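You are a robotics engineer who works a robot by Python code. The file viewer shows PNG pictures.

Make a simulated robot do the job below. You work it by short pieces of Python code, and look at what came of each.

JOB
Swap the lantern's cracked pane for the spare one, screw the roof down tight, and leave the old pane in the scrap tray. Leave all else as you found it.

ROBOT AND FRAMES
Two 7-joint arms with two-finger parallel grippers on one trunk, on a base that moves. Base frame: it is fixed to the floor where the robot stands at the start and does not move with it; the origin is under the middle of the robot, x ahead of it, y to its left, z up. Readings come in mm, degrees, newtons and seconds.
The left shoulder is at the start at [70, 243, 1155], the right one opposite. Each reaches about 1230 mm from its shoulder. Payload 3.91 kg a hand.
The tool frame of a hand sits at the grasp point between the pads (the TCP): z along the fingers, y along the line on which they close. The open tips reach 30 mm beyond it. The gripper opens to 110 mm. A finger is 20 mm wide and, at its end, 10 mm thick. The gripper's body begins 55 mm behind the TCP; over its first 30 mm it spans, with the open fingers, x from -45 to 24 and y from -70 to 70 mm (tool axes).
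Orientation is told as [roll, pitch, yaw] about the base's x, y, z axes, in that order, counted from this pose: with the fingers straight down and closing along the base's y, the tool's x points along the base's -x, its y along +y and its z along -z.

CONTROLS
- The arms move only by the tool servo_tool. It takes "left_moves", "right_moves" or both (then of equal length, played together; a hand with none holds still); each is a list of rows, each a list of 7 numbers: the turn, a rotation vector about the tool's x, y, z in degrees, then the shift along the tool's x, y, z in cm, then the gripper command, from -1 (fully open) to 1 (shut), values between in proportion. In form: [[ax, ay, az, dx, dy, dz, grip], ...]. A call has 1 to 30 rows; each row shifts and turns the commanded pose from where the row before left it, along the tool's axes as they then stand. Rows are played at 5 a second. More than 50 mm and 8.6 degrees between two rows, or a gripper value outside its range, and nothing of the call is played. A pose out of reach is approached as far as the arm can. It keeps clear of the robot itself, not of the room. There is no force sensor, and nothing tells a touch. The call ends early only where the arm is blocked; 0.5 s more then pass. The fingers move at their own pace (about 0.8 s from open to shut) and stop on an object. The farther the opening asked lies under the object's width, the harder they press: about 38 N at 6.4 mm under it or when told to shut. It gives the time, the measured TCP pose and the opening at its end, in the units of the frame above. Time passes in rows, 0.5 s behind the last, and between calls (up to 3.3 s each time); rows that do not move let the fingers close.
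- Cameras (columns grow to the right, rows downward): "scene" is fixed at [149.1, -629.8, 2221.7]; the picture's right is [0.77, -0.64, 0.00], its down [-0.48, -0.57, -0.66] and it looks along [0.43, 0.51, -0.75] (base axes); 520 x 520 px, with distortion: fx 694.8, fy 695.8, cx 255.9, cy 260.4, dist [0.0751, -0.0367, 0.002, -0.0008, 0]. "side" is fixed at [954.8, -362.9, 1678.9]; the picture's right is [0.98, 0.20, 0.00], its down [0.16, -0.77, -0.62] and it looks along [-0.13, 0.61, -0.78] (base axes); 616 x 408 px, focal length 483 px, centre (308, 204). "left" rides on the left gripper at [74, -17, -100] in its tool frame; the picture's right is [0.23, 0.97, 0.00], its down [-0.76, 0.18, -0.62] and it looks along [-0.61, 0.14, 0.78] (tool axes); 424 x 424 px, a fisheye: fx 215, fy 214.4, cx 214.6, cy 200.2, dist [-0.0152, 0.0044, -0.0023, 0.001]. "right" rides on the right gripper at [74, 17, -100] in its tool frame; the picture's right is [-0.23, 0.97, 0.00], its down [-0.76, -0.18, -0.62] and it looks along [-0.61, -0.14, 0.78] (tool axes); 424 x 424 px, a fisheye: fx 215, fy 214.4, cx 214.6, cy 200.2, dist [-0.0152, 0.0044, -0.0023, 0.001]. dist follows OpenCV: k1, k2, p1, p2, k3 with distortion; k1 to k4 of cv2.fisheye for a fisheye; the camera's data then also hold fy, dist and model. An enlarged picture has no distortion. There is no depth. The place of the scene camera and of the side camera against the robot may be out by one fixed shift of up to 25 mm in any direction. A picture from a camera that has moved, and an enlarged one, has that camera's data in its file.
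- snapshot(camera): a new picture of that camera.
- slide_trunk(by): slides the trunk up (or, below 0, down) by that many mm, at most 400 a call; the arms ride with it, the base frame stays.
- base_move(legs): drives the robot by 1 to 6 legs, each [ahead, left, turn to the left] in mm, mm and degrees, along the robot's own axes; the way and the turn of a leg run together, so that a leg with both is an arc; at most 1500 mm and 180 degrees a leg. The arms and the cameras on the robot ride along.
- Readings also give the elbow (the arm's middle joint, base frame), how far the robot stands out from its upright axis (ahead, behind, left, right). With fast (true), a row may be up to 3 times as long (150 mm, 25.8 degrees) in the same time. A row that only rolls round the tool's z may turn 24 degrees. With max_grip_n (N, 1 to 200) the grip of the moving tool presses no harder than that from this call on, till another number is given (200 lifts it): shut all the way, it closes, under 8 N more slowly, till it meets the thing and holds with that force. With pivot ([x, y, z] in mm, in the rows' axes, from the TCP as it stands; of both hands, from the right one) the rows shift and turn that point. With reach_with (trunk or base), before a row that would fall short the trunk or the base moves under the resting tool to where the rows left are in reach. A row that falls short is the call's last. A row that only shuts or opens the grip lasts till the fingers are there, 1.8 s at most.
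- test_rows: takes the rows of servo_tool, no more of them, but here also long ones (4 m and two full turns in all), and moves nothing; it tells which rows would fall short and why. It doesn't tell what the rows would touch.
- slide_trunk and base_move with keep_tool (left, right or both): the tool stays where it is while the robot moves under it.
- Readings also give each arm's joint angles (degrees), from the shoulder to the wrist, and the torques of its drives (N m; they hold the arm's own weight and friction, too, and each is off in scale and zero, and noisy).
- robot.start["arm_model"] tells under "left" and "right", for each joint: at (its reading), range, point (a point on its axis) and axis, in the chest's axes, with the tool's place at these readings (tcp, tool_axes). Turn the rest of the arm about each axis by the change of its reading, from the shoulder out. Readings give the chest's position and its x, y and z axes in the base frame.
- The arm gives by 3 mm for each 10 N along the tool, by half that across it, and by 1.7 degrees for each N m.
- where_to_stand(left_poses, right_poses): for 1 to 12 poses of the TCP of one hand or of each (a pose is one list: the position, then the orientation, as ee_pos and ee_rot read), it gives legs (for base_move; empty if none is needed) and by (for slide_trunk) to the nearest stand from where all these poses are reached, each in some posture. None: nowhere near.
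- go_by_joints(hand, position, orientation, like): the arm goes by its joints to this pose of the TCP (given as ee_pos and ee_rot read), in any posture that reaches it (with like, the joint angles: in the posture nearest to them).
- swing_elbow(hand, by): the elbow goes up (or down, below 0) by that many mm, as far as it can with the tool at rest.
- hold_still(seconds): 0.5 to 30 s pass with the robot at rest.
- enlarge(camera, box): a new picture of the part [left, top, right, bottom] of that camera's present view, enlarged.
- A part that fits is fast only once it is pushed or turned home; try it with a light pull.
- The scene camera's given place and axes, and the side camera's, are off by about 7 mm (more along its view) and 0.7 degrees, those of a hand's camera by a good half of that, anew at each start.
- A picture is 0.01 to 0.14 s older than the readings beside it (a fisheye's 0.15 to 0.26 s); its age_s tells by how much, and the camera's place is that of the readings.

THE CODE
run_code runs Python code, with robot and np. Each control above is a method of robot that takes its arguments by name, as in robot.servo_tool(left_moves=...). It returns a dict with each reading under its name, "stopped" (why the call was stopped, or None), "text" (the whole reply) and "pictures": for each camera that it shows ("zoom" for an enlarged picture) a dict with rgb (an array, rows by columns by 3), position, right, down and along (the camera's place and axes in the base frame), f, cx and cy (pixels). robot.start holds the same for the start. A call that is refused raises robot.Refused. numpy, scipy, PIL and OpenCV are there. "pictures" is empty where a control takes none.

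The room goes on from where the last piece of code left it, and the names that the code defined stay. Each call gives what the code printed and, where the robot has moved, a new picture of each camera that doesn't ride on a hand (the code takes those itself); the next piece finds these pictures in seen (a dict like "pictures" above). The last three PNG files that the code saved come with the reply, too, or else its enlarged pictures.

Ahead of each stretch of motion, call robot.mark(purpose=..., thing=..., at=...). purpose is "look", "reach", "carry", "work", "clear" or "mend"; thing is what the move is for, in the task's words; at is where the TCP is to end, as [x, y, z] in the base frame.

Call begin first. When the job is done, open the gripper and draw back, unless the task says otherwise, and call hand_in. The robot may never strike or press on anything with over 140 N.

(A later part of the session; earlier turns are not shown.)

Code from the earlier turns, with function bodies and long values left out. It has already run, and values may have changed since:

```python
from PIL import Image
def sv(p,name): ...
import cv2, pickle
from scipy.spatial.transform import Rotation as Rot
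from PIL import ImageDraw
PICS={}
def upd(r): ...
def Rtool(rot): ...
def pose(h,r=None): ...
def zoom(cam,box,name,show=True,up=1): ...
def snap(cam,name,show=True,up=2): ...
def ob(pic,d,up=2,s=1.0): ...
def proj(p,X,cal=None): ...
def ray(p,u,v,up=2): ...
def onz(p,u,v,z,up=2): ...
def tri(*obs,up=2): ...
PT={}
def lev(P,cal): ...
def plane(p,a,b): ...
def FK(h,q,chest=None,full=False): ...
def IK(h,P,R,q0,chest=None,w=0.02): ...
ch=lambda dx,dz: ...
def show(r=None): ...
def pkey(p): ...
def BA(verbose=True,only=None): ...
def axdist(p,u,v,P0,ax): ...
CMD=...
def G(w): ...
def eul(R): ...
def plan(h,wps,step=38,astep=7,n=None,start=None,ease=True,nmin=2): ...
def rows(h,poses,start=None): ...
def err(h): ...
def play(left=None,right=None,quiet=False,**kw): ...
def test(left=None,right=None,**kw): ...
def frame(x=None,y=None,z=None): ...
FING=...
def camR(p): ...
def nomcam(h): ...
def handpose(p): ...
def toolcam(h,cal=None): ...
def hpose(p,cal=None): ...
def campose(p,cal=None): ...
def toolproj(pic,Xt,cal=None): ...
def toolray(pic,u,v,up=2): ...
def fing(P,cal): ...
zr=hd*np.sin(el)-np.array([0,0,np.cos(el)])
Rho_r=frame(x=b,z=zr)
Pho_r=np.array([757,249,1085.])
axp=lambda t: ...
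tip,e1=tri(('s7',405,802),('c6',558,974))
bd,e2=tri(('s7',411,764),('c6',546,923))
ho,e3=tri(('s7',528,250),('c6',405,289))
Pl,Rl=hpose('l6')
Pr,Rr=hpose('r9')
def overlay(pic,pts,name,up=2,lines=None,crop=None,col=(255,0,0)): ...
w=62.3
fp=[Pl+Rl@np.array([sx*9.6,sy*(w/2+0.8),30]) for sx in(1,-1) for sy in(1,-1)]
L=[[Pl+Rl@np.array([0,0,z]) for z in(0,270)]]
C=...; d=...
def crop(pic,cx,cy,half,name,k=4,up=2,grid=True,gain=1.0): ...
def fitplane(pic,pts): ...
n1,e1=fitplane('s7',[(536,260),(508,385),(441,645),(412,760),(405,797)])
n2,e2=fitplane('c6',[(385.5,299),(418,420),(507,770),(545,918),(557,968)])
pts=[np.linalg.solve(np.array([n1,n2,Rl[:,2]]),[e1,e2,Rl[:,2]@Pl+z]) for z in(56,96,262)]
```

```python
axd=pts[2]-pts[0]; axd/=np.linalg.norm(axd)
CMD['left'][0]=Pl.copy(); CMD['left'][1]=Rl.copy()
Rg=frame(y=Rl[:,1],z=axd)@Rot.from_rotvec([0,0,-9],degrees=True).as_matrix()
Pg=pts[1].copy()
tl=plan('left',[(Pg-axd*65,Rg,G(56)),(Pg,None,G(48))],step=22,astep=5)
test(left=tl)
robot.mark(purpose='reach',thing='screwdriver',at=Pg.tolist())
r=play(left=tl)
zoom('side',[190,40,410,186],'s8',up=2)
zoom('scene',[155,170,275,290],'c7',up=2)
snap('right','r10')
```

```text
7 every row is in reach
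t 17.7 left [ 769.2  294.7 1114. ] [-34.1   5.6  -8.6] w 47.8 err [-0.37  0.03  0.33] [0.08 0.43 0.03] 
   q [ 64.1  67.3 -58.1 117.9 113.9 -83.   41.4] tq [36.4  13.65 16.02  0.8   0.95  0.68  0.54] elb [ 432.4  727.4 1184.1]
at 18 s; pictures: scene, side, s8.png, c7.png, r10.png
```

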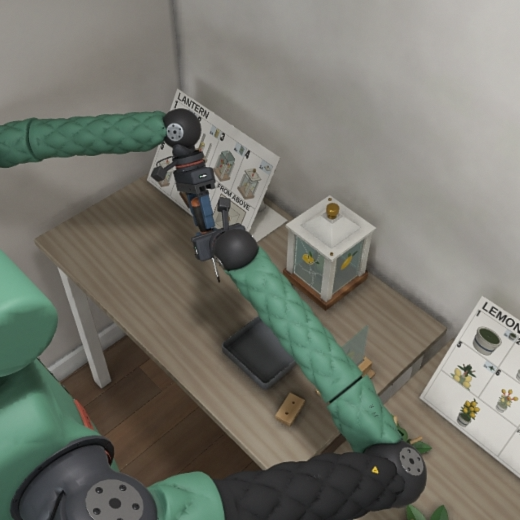

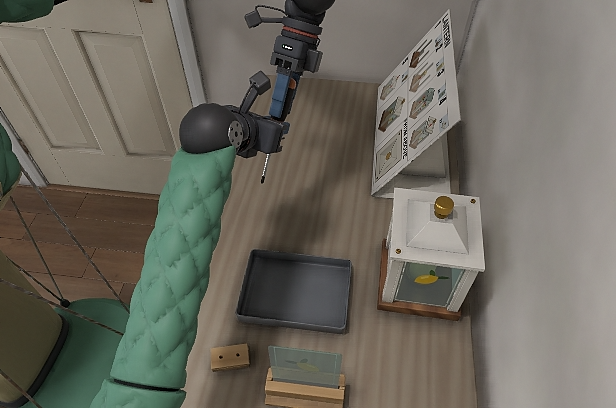

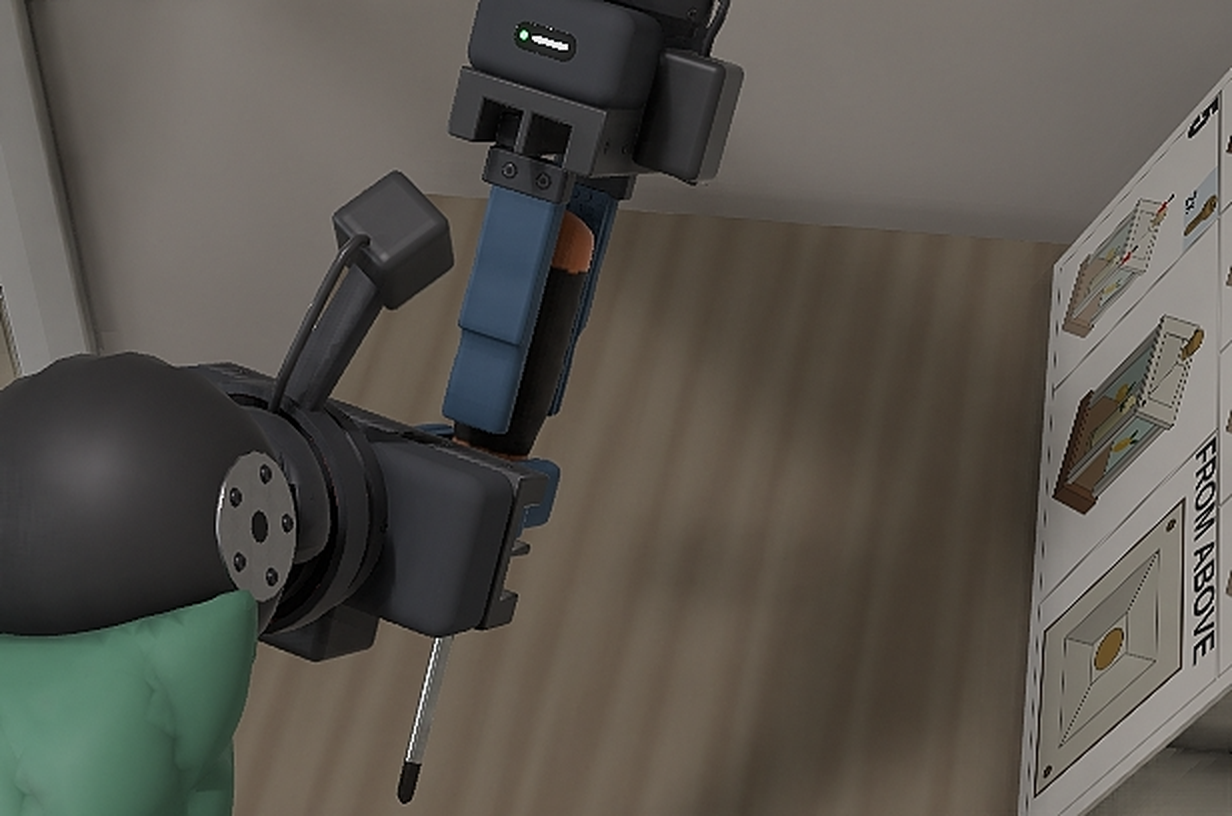

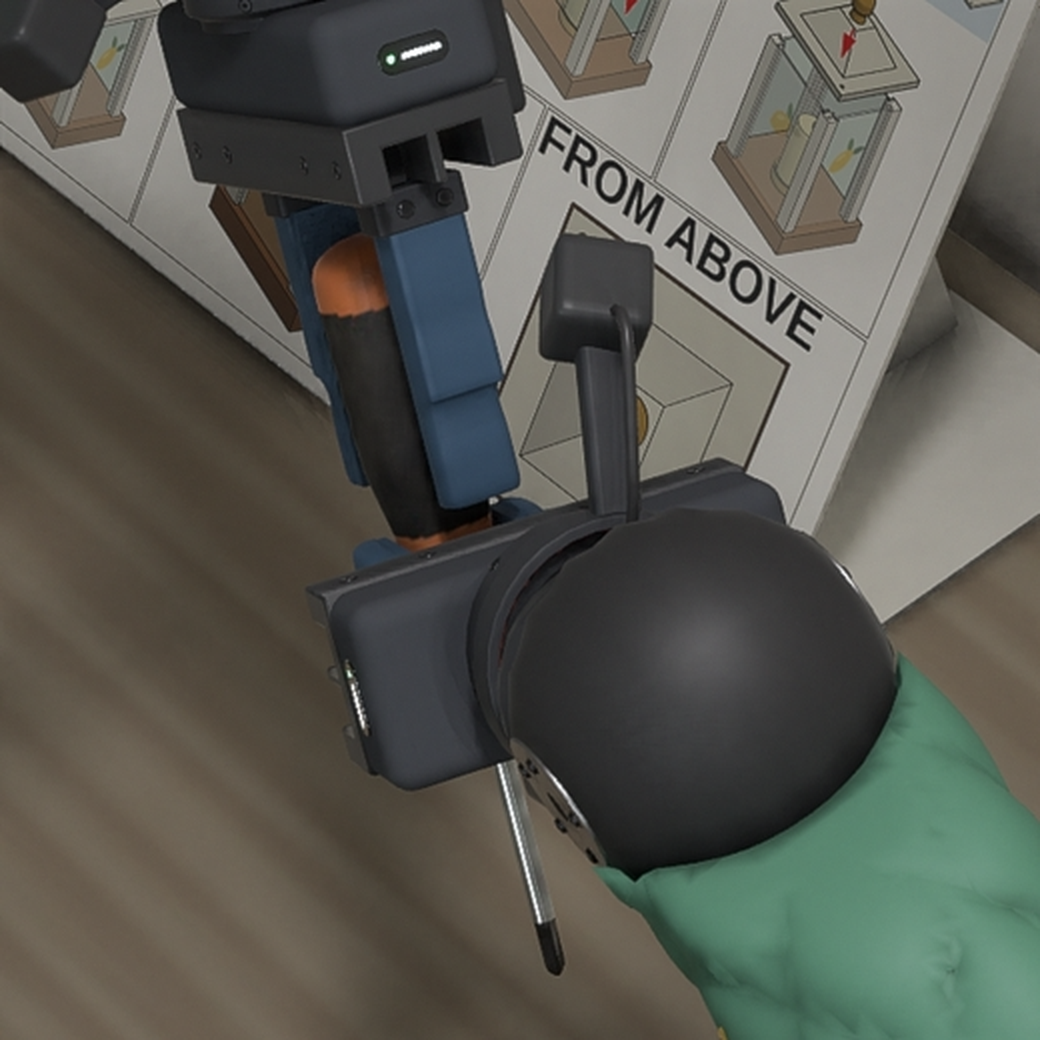

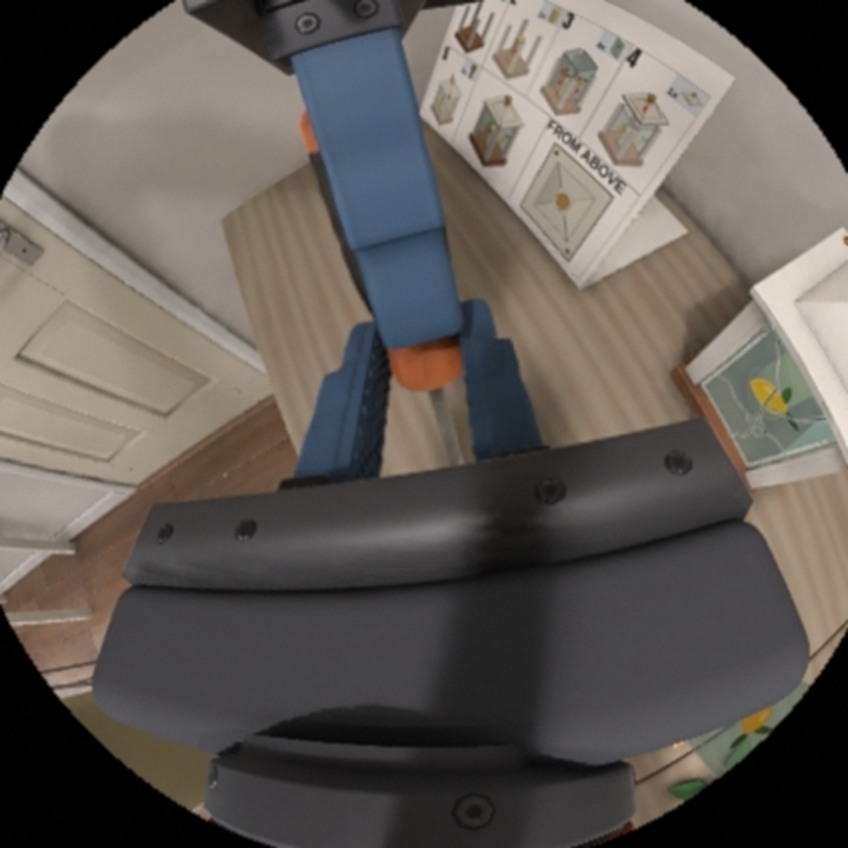

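```python
robot.mark(purpose='carry',thing='screwdriver',at=Pg.tolist())
r=play(left=[(Pg,Rg,1.0)])
zoom('scene',[155,170,275,290],'c8',up=2)
HO=dict(left=(Pg.copy(),Rg.copy()),right=(CMD['right'][0].copy(),CMD['right'][1].copy()))
robot.mark(purpose='clear',thing='screwdriver',at=(Pho_r-55*zr).tolist())
r=play(right=[(Pho_r,Rho_r,G(56))])
zoom('scene',[155,170,275,290],'c9',up=2)
zoom('side',[190,40,410,186],'s9',up=2)
```

```text
t 18.5 left [ 769.2  294.3 1114.3] [-33.9   5.5  -8.8] w 29.4 err [-0.37 -0.37  0.63] [ 0.27  0.3  -0.19] 
   q [ 64.2  67.2 -58.2 118.  113.7 -83.   41.5] tq [37.03 13.02 16.57  1.71  1.01  0.63  0.4 ] elb [ 432.4  727.4 1184.1]
t 19.3 right [ 755.9  249.9 1086.1] [  -0.5   55.  -106. ] w 56.1 err [-1.1  0.9  1.1] [0.08 0.28 0.13] 
   q [  62.3   18.   -70.   117.5 -126.2   57.8   18.7] tq [38.64 -2.53 21.54  3.84 -0.65 -1.19  0.11] elb [ 679.8 -376.4 1037.9]
at 19 s; pictures: scene, side, c8.png, c9.png, s9.png
```

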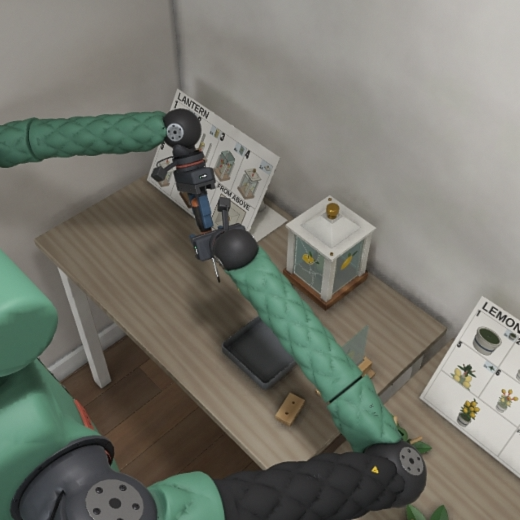

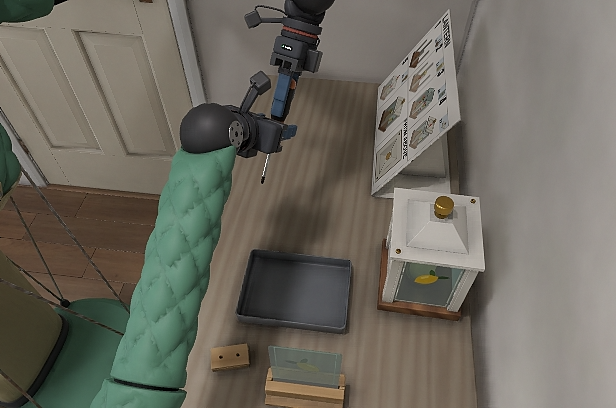

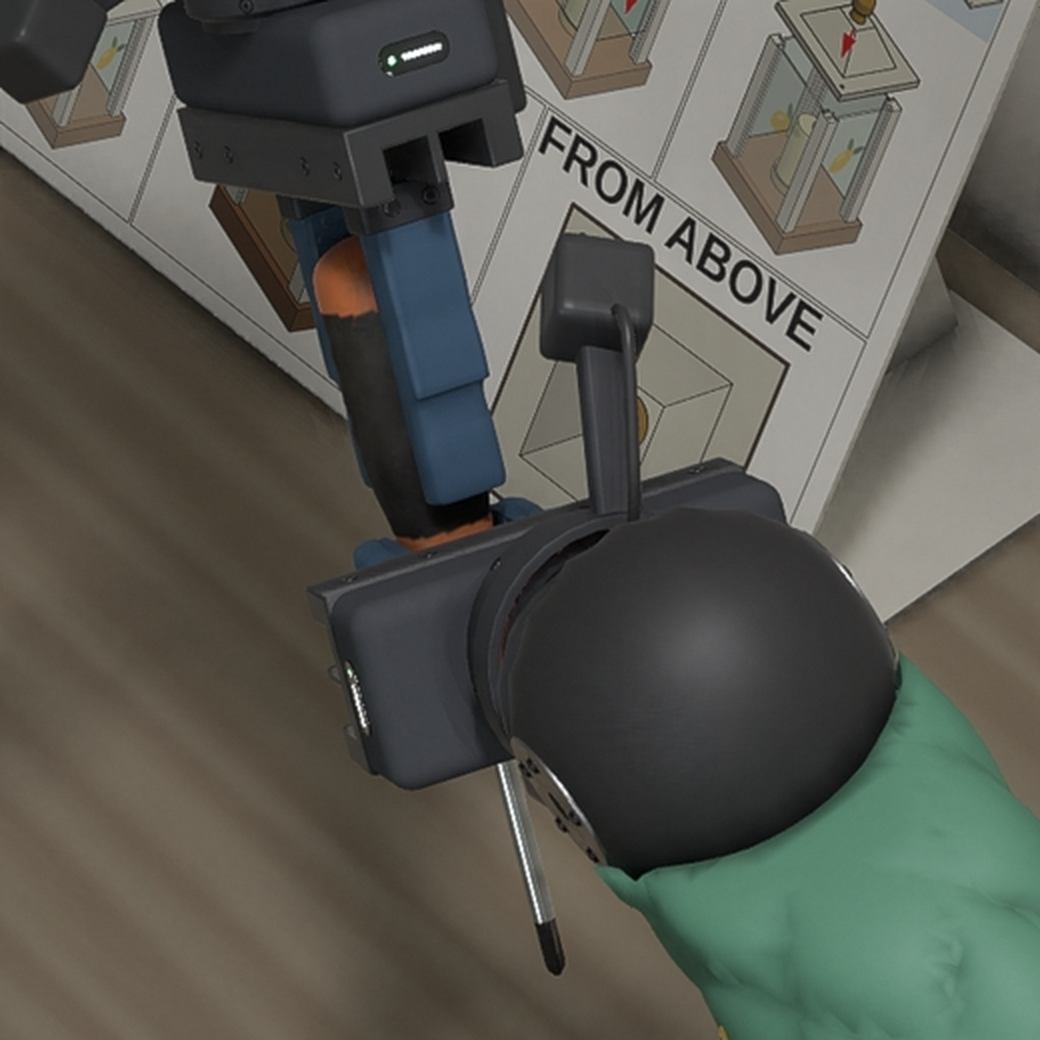

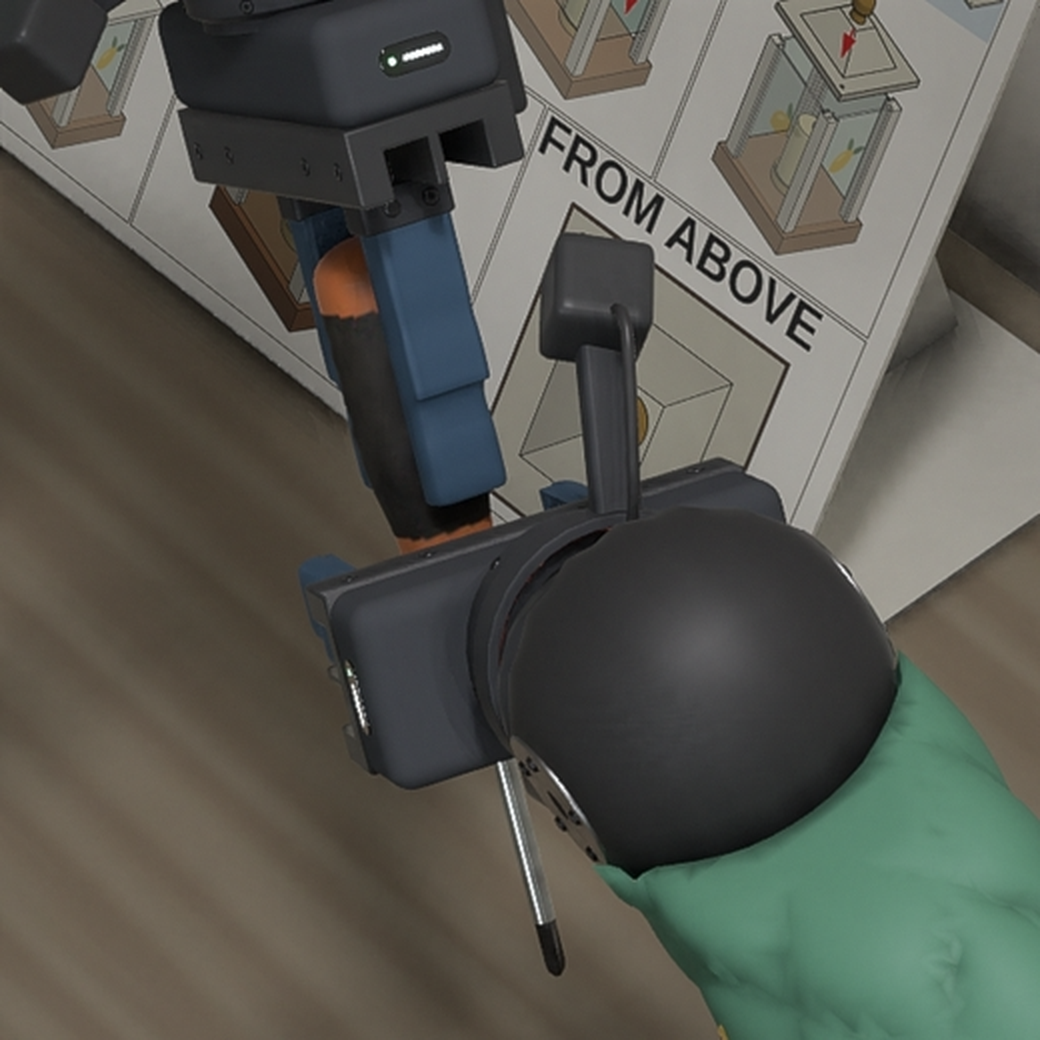

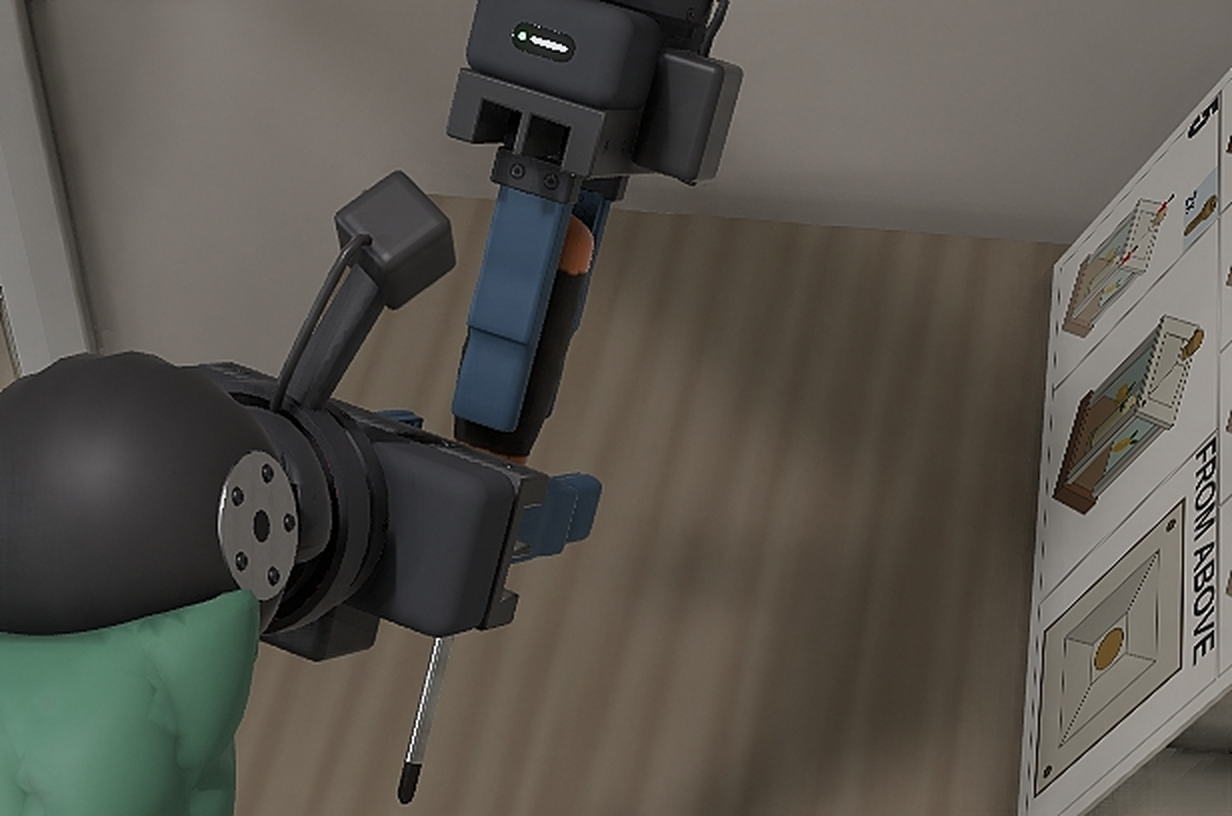

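```python
ROOF0={k:PT[k].copy() for k in PT}
cen0=np.mean([PT[k] for k in('rf00','rf01','rf10','rf11')],0)
e=(PT['rf10']-PT['rf00'])+(PT['rf11']-PT['rf01']); yaw0=np.degrees(np.arctan2(e[1],e[0])); print(cen0,yaw0,tri(('s1',677,245),('c1',519,188)),PT['pt00'])
Rk=Rtool([0,0,yaw0-90])
Pk=np.array([cen0[0],cen0[1],1090.])
tr=plan('right',[(Pho_r-60*zr,None,G(60)),([880,170,1130],Rtool([0,28,-97]),None),(Pk,Rk,G(62))],step=36)
Pwait=np.array([870,525,1200.])
tl=[tuple(CMD['left'])]*3+plan('left',[(Pwait,Rtool([0,0,-75]),None)],n=len(tr)-3)
test(left=tl,right=tr)
print(np.abs(np.array(rows('left',tl))).max(0))
robot.mark(purpose='reach',thing='lantern',at=[cen0[0],cen0[1],1032])
r=play(left=tl,right=tr)
snap('right','r11');snap('left','l7')
```

```text
[1076.78  181.3   961.97] 2.7754471170214545 (array([1075.66,  180.96, 1030.29]), array([0.32, 0.32])) [1058.3   160.9   997.52]
14 every row is in reach
[3.6  1.67 7.15 1.57 2.17 2.2  1.  ]
t 22.9 left [ 869.6  523.2 1198.3] [ -0.2   0.5 -74.9] w 29.4 err [-0.4 -1.8 -1.7] [0.43 0.32 0.1 ] 
   q [  75.5   67.9  -57.4  101.5   87.6 -110.   -43.4] tq [39.39  9.44 16.6   0.06  0.42  0.44  0.38] elb [ 437.8  731.8 1230.2]
t 22.9 right [1076.8  184.4 1091.3] [ -0.2   0.  -87. ] w 62.4 err [0.02 3.1  1.3 ] [-0.01  0.2   0.22] 
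   q [ 87.5   0.6 -82.3  56.3 -96.6  94.4 -37.8] tq [53.28 -1.36 18.37 -0.28 -0.44 -0.58  0.18] elb [ 746.4 -209.4 1252.1]
at 23 s; pictures: scene, side, r11.png, l7.png
```

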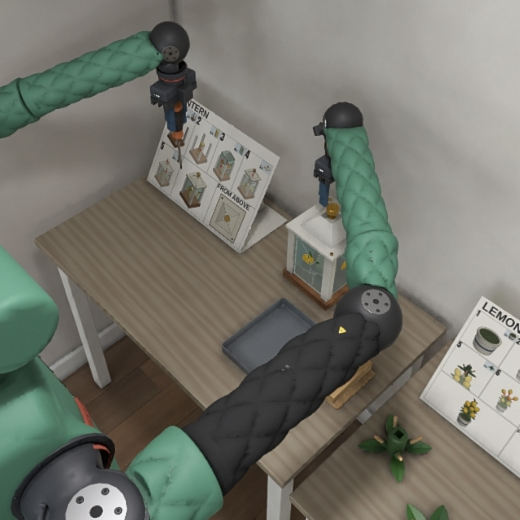

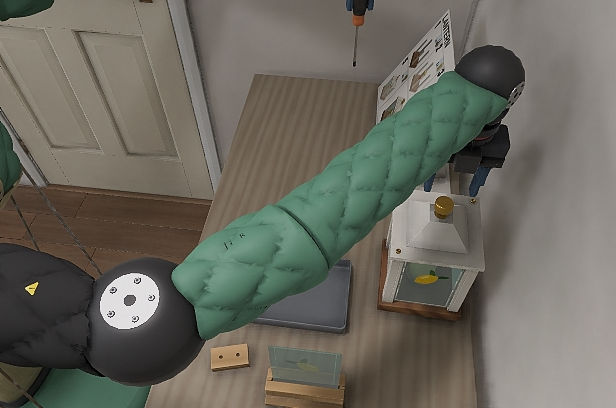

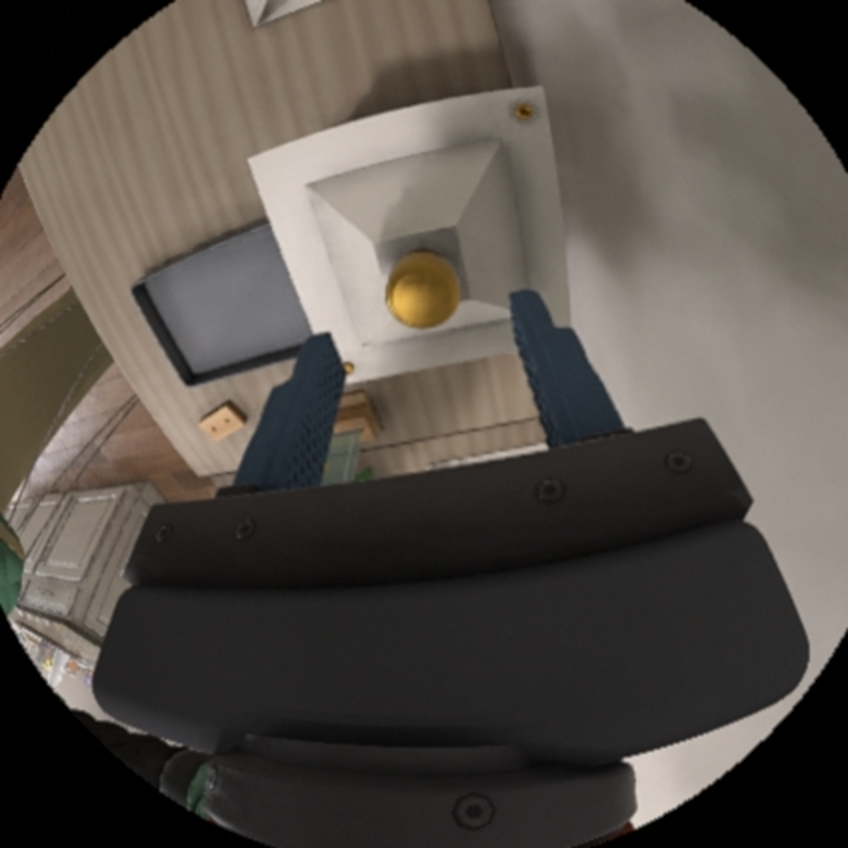

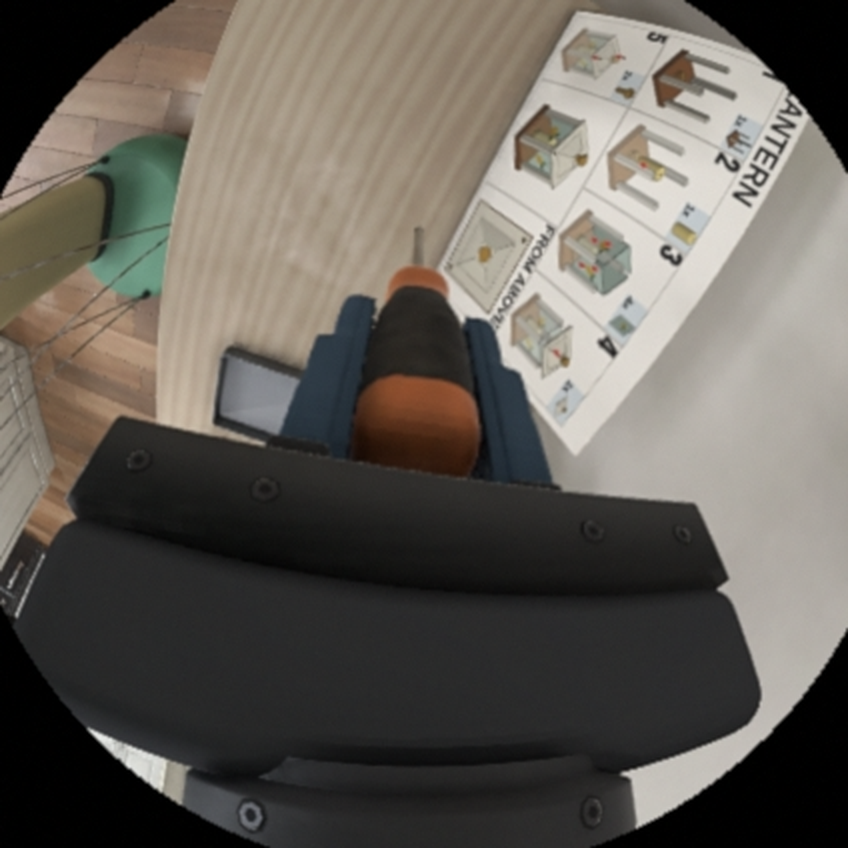

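```python
zoom('right',[115,30,295,210],'r12',up=2)
zoom('right',[240,35,285,80],'r13',up=2)
zoom('side',[305,0,408,68],'s10',up=2)
```

```text
at 23 s; pictures: r12.png, r13.png, s10.png
```

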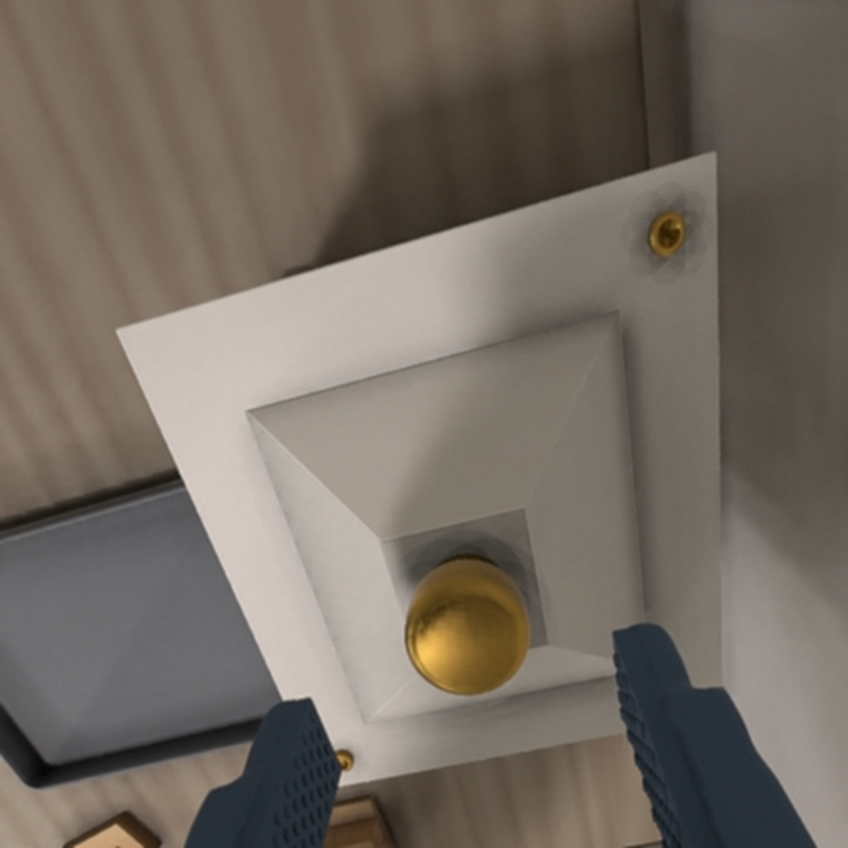

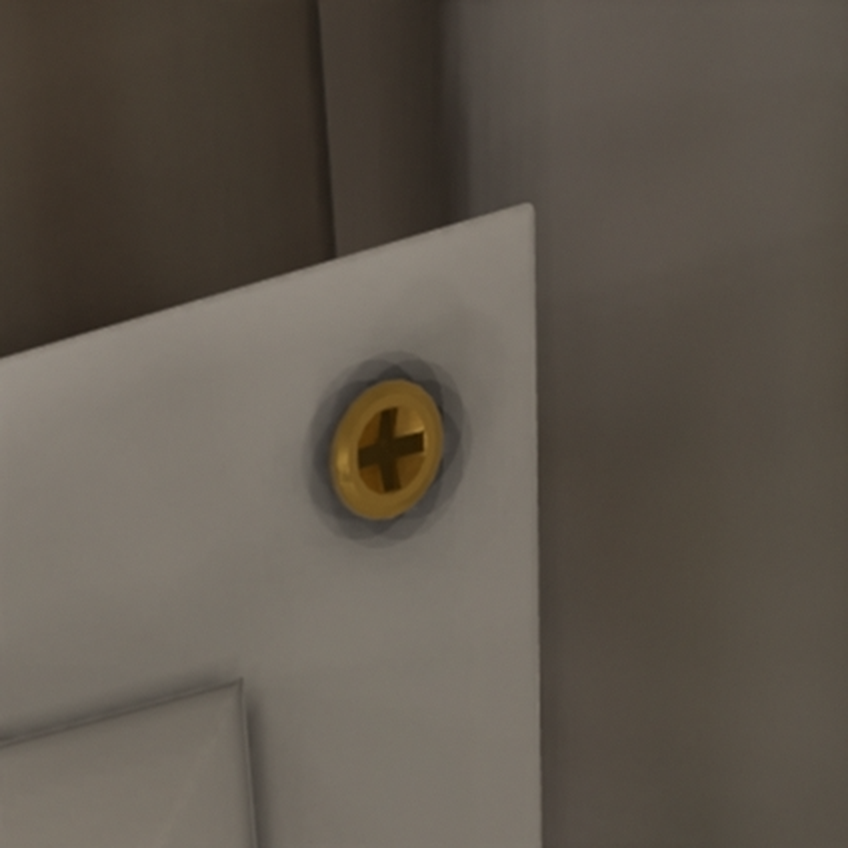

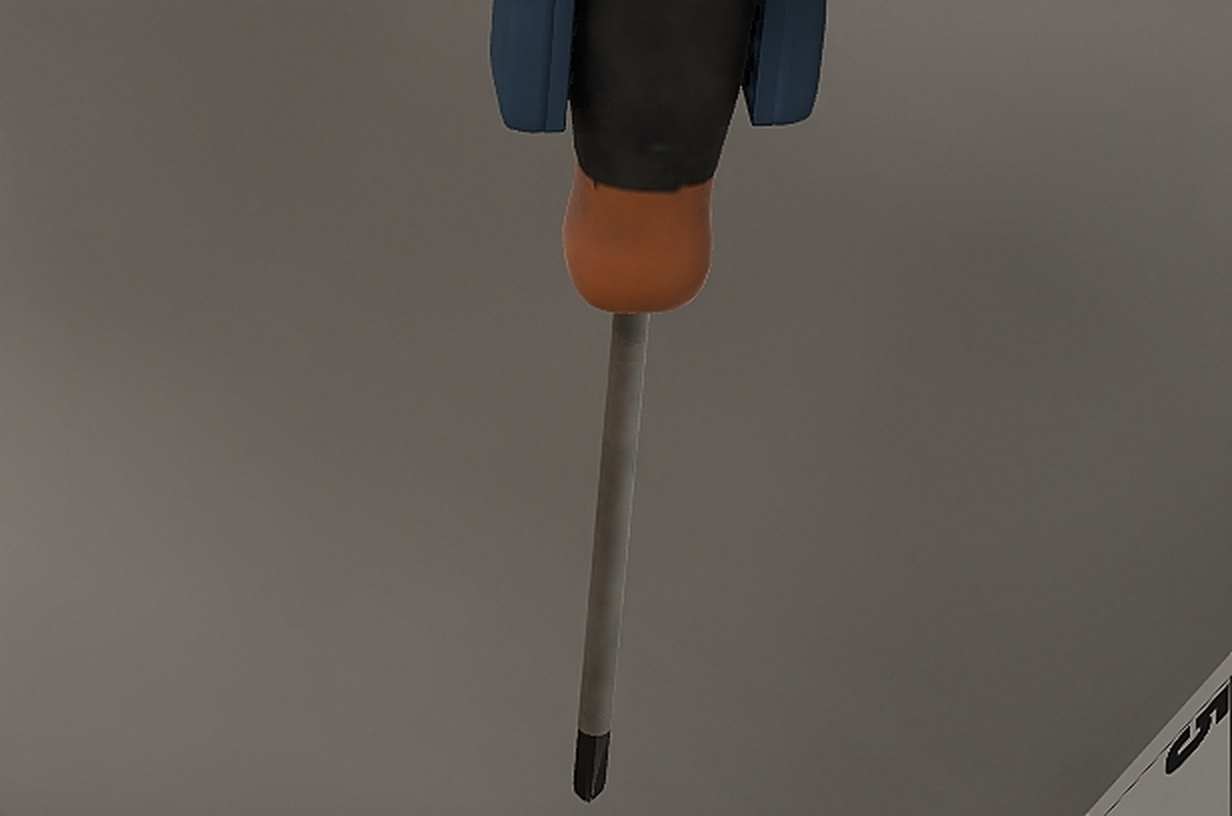

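```python
zoom('left',[178,95,240,157],'l8',up=2)
zoom('scene',[135,85,222,172],'c10',up=2)
zoom('left',[205,85,295,175],'l9',up=2)
```

```text
at 23 s; pictures: l8.png, c10.png, l9.png
```

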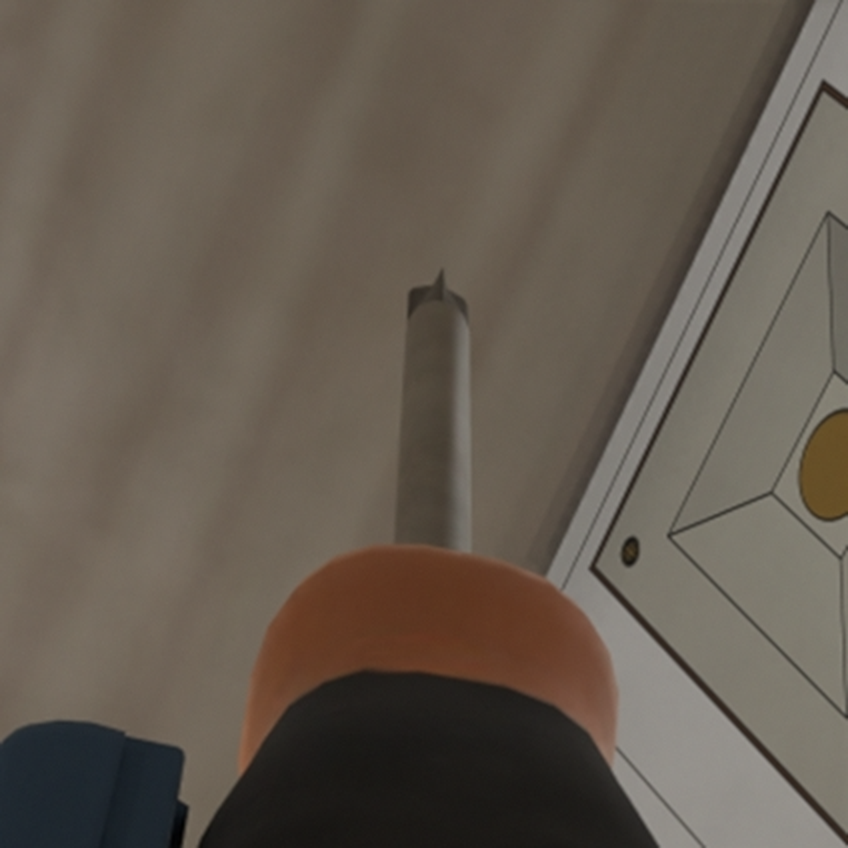

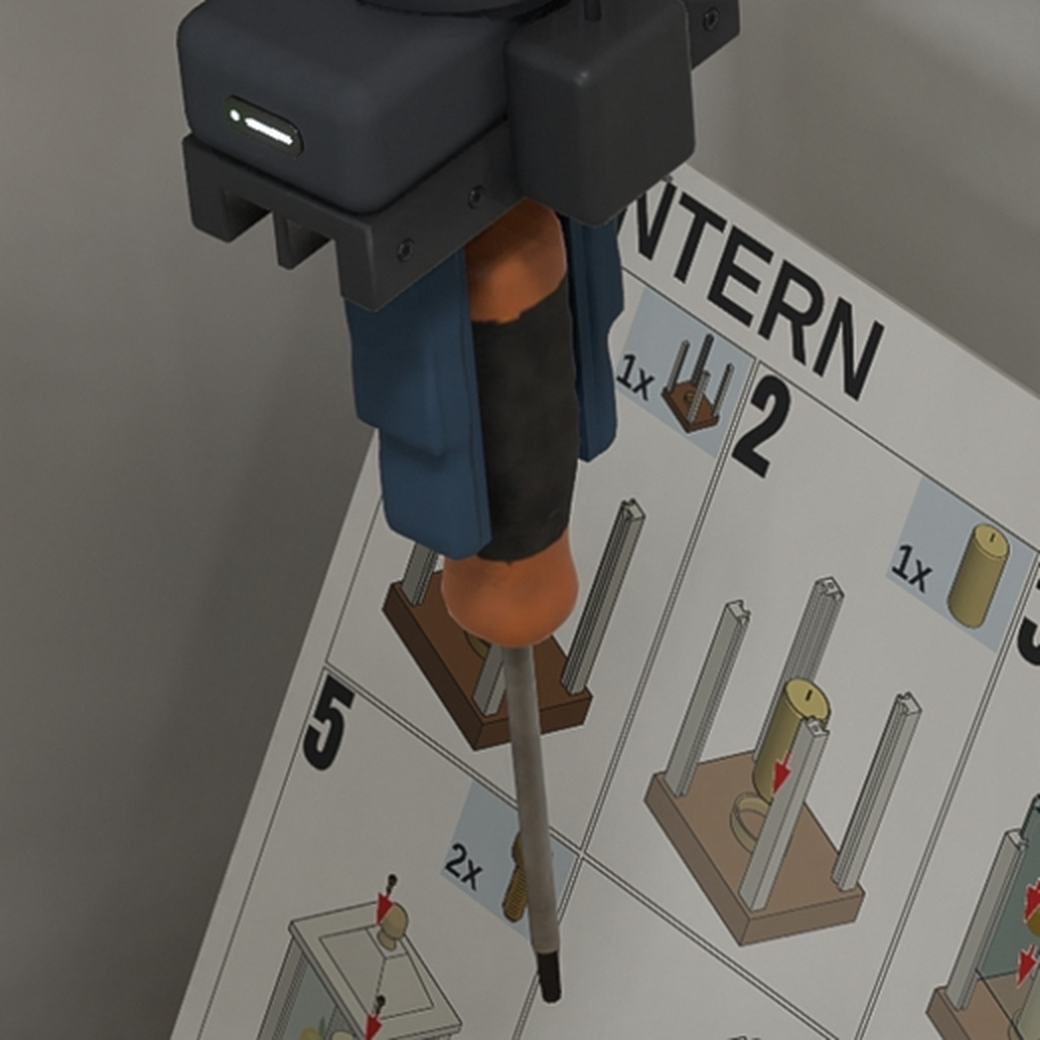

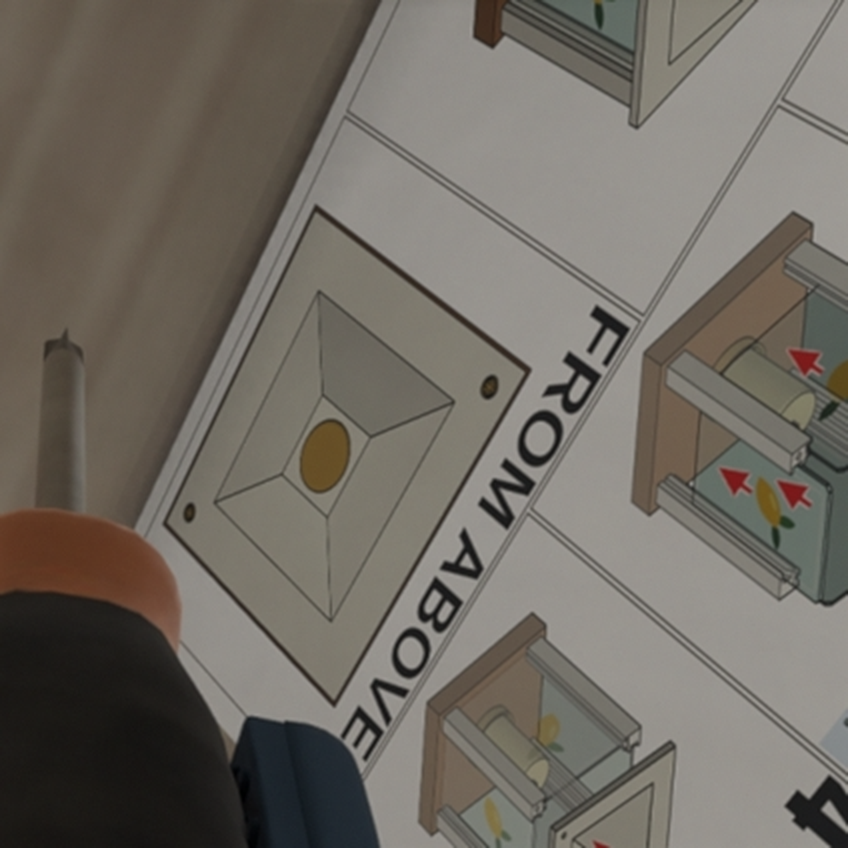

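```python
ob('r12',dict(rf01=(116,330),rf11=(716,151),pb01=(247,412),pb11=(618,312),pt01=(382,541),pt10=(547,645),pb00=(367,722),scB=(668,233)),s=0.8)
ob('r13',dict(rf11=(533,201),pb11=(242,679),scB=(391,450)),s=1.5)
ob('r11',dict(card=(255,25),h1=(213,427),h2=(228,421)))
ob('l9',dict(cdot=(189,512),cdot2=(489,387),cknob=(325,456)),s=1.0)
ob('s6',dict(cdot2=(1049,140),cknob=(985,269))); ob('l4',dict(cdot2=(774,683),cknob=(705,611))); ob('r9',dict(cknob=(562,201),card=(581,288),rf01=(754,291),scB=(846,240)))
ob('c4',dict()); 
ob('l6',dict(rf00=(227,836)))
FING+=[('r12',1,1,613,632),('r12',1,-1,309,698),('l6',1,1,660,579),('l6',-1,1,608,705),('l6',1,-1,126,466)]
BA(only=['rf','sc','h','c','p'])
Pl,Rl=hpose('l8')
for X,e in(tri(('s10',590,801),('c10',552,1000)),tri(('s10',593,733),('c10',548,951))): print(X,e,Rl.T@(X-Pl))
for uv,z in[((443,268),162),((409,290),162),((467,303),162),((438,318),151),((408,319),151),((469,320),151),((433,545),100)]:
    C,d=toolray('l8',*uv); print(uv,C+d*(z-C[2])/d[2])
```

```text
cost 45.03075252646164 shift [ 3.12 -7.55 -8.32]
scene [-0.08 -0.24 -0.46  9.26  8.43  6.97] [0.13 0.12 0.11 3.8  4.05 2.63]
side [ 0.1  -0.23  0.1  -0.04 11.25  2.18] [0.11 0.12 0.1  2.13 1.99 1.26]
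left [-0.    0.46  0.3   3.04  2.24  2.14] [0.1  0.11 0.14 0.41 0.39 0.65]
right [-0.1   0.29  0.    1.39  1.42 -1.68] [0.12 0.09 0.09 0.38 0.43 0.74]
('left', 0.0) [-0.04 -0.02 -0.01  0.27 -0.58  0.22] 
('left', 3.8) [ 0.02  0.06  0.01 -0.69  0.23 -0.55] 
('left', 15.6) [ 0.02 -0.01  0.02  0.24  0.31 -0.09] 
('left', 22.9) [-0.   -0.02  0.    0.33 -0.03  0.11] 
('right', 0.0) [ 0.03 -0.03 -0.03  0.51  0.23  0.29] 
('right', 3.8) [-0.01  0.04  0.03 -0.76 -0.1  -0.  ] 
('right', 9.2) [ 0.02 -0.   -0.01 -0.09  0.54 -0.46] 
('right', 15.6) [-0.01  0.    0.01 -0.1   0.14  0.04] 
('right', 22.9) [-0.02 -0.    0.01  0.16 -0.82  0.44] 
rf01 [992.96 257.75 962.03] [0.56 0.57 0.85] s1:0.2 c1:1.0 r4:0.7 l4:0.9 r12:0.2 r9:1.7
rf11 [1152.23  265.71  962.01] [0.64 0.65 0.89] s1:0.4 c1:0.1 r12:0.2 r13:0.3
pb01 [1020.43  233.07  962.11] [0.57 0.58 0.85] s1:0.9 c1:0.4 r4:1.0 l4:1.3 r12:0.3
pb11 [1127.58  238.32  962.2 ] [0.61 0.63 1.02] s1:0.3 r12:0.7 r13:0.7
pb00 [1025.62  126.29  961.95] [0.59 0.61 0.87] s1:0.8 c1:0.7 r4:4.7 r12:1.2
pt00 [1057.84  161.55  997.69] [0.7  0.89 1.2 ] s1:0.2 c1:0.3 r4:0.1
pt10 [1097.14  163.31  997.9 ] [0.61 0.66 0.93] s1:0.8 c1:0.9 r12:0.5
pt01 [1056.24  201.16  997.94] [0.58 0.61 0.88] s1:0.4 c1:0.5 l4:0.9 r12:0.2
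scB [1139.78  252.27  966.79] [0.63 0.64 0.99] s1:0.5 c1:0.5 r12:0.4 r13:0.7 r9:0.8
scA [1012.45  112.71  965.94] [0.66 0.82 1.23] s1:0.0 c1:0.1 r4:0.2
rf00 [1000.25   98.32  961.99] [0.61 0.61 0.86] s2:1.0 c1:0.5 r4:1.1 l6:0.7
rf10 [1159.86  106.68  962.02] [0.68 0.76 0.89] s2:0.5 c1:0.7
pb10 [1132.64  131.42  962.03] [0.66 0.73 0.89] s2:0.2 c1:0.4
h1 [720.59 -66.76 776.76] [0.76 0.75 1.45] s3:0.3 c3:0.2 r1:0.5 r3:0.2 r11:1.2
h2 [750.68 -55.95 776.77] [0.74 0.73 1.44] s3:0.2 c3:0.3 r1:0.3 r3:0.2 r11:0.3
card [950.63 395.65 765.39] [0.77 0.86 1.42] s4:0.8 c2:1.8 l1:0.3 r4:0.4 l4:0.4 r5:0.5 r11:0.5 r9:1.3
cdot [956.91 437.49 784.56] [0.67 0.85 1.39] r4:0.1 l4:0.3 l1:0.1 s4:0.3 s5:0.3 l9:0.1
cdot2 [992.67 524.65 858.01] [0.85 0.91 1.61] l9:0.2 s6:0.1 l4:0.3
cknob [975.04 481.13 821.33] [0.81 0.9  1.6 ] l9:0.1 s6:0.2 l4:0.1 r9:0.8
[ 869.84  526.17 1032.53] [0.17 0.17] [  1.4    0.49 167.32]
[ 869.38  525.01 1047.53] [0.07 0.07] [  0.52  -0.31 152.32]
(443, 268) [  3.05  -0.36 162.  ]
(409, 290) [  0.25  -3.2  162.  ]
(467, 303) [  0.36   2.7  162.  ]
(438, 318) [  1.38  -0.39 151.  ]
(408, 319) [  0.64  -3.18 151.  ]
(469, 320) [  1.88   2.54 151.  ]
(433, 545) [ -1.61   0.32 100.  ]
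at 23 s; pictures: none, as the robot has not moved
```

```python
ROOF0={k:PT[k].copy() for k in PT}
cen0=np.mean([PT[k] for k in('rf00','rf01','rf10','rf11')],0)
e=(PT['rf10']-PT['rf00'])+(PT['rf11']-PT['rf01']); yaw0=np.degrees(np.arctan2(e[1],e[0])); print(cen0,yaw0)
print(hpose('r12')[0],CMD['right'][0])
CMD['right'][0]=hpose('r12')[0].copy()
Pk=np.array([cen0[0],cen0[1],1032.5])
tr=plan('right',[(Pk,None,G(50))],step=20)+[(Pk,Rk,1.0)]
r=play(right=tr)
zoom('right',[115,30,295,210],'r14',up=2)
robot.mark(purpose='carry',thing='lantern',at=[790,300,1032])
r=play(right=plan('right',[(Pk+[0,0,14],None,None)],n=3))
zoom('side',[370,250,490,330],'s11',up=2)
zoom('right',[115,30,295,210],'r15',up=2)
```

```text
[1076.33  182.12  962.01] 2.929893099498397
[1077.31  182.71 1091.17] [1076.78  181.3  1090.  ]
t 24.6 right [1075.3  183.  1033.4] [ -0.1   0.1 -87. ] w 30.8 err [-1.03  0.88  0.9 ] [0.09 0.1  0.22] 
   q [ 84.9   0.8 -83.8  56.5 -98.   91.5 -37.7] tq [50.83 -0.98 17.99  0.9  -0.06  0.33  0.14] elb [ 748.7 -212.9 1221.4]
t 25.7 right [1075.5  181.8 1037.7] [ -0.3   0.  -87. ] w 30.8 err [-0.83 -0.32 -8.8 ] [-0.02  0.3   0.22] 
   q [ 85.3   1.1 -83.7  57.3 -97.7  92.1 -37.2] tq [73.76 -3.25 30.63  1.78 -0.46 -0.55  0.26] elb [ 743.9 -215.  1224.6]
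at 26 s; pictures: scene, side, r14.png, s11.png, r15.png
```

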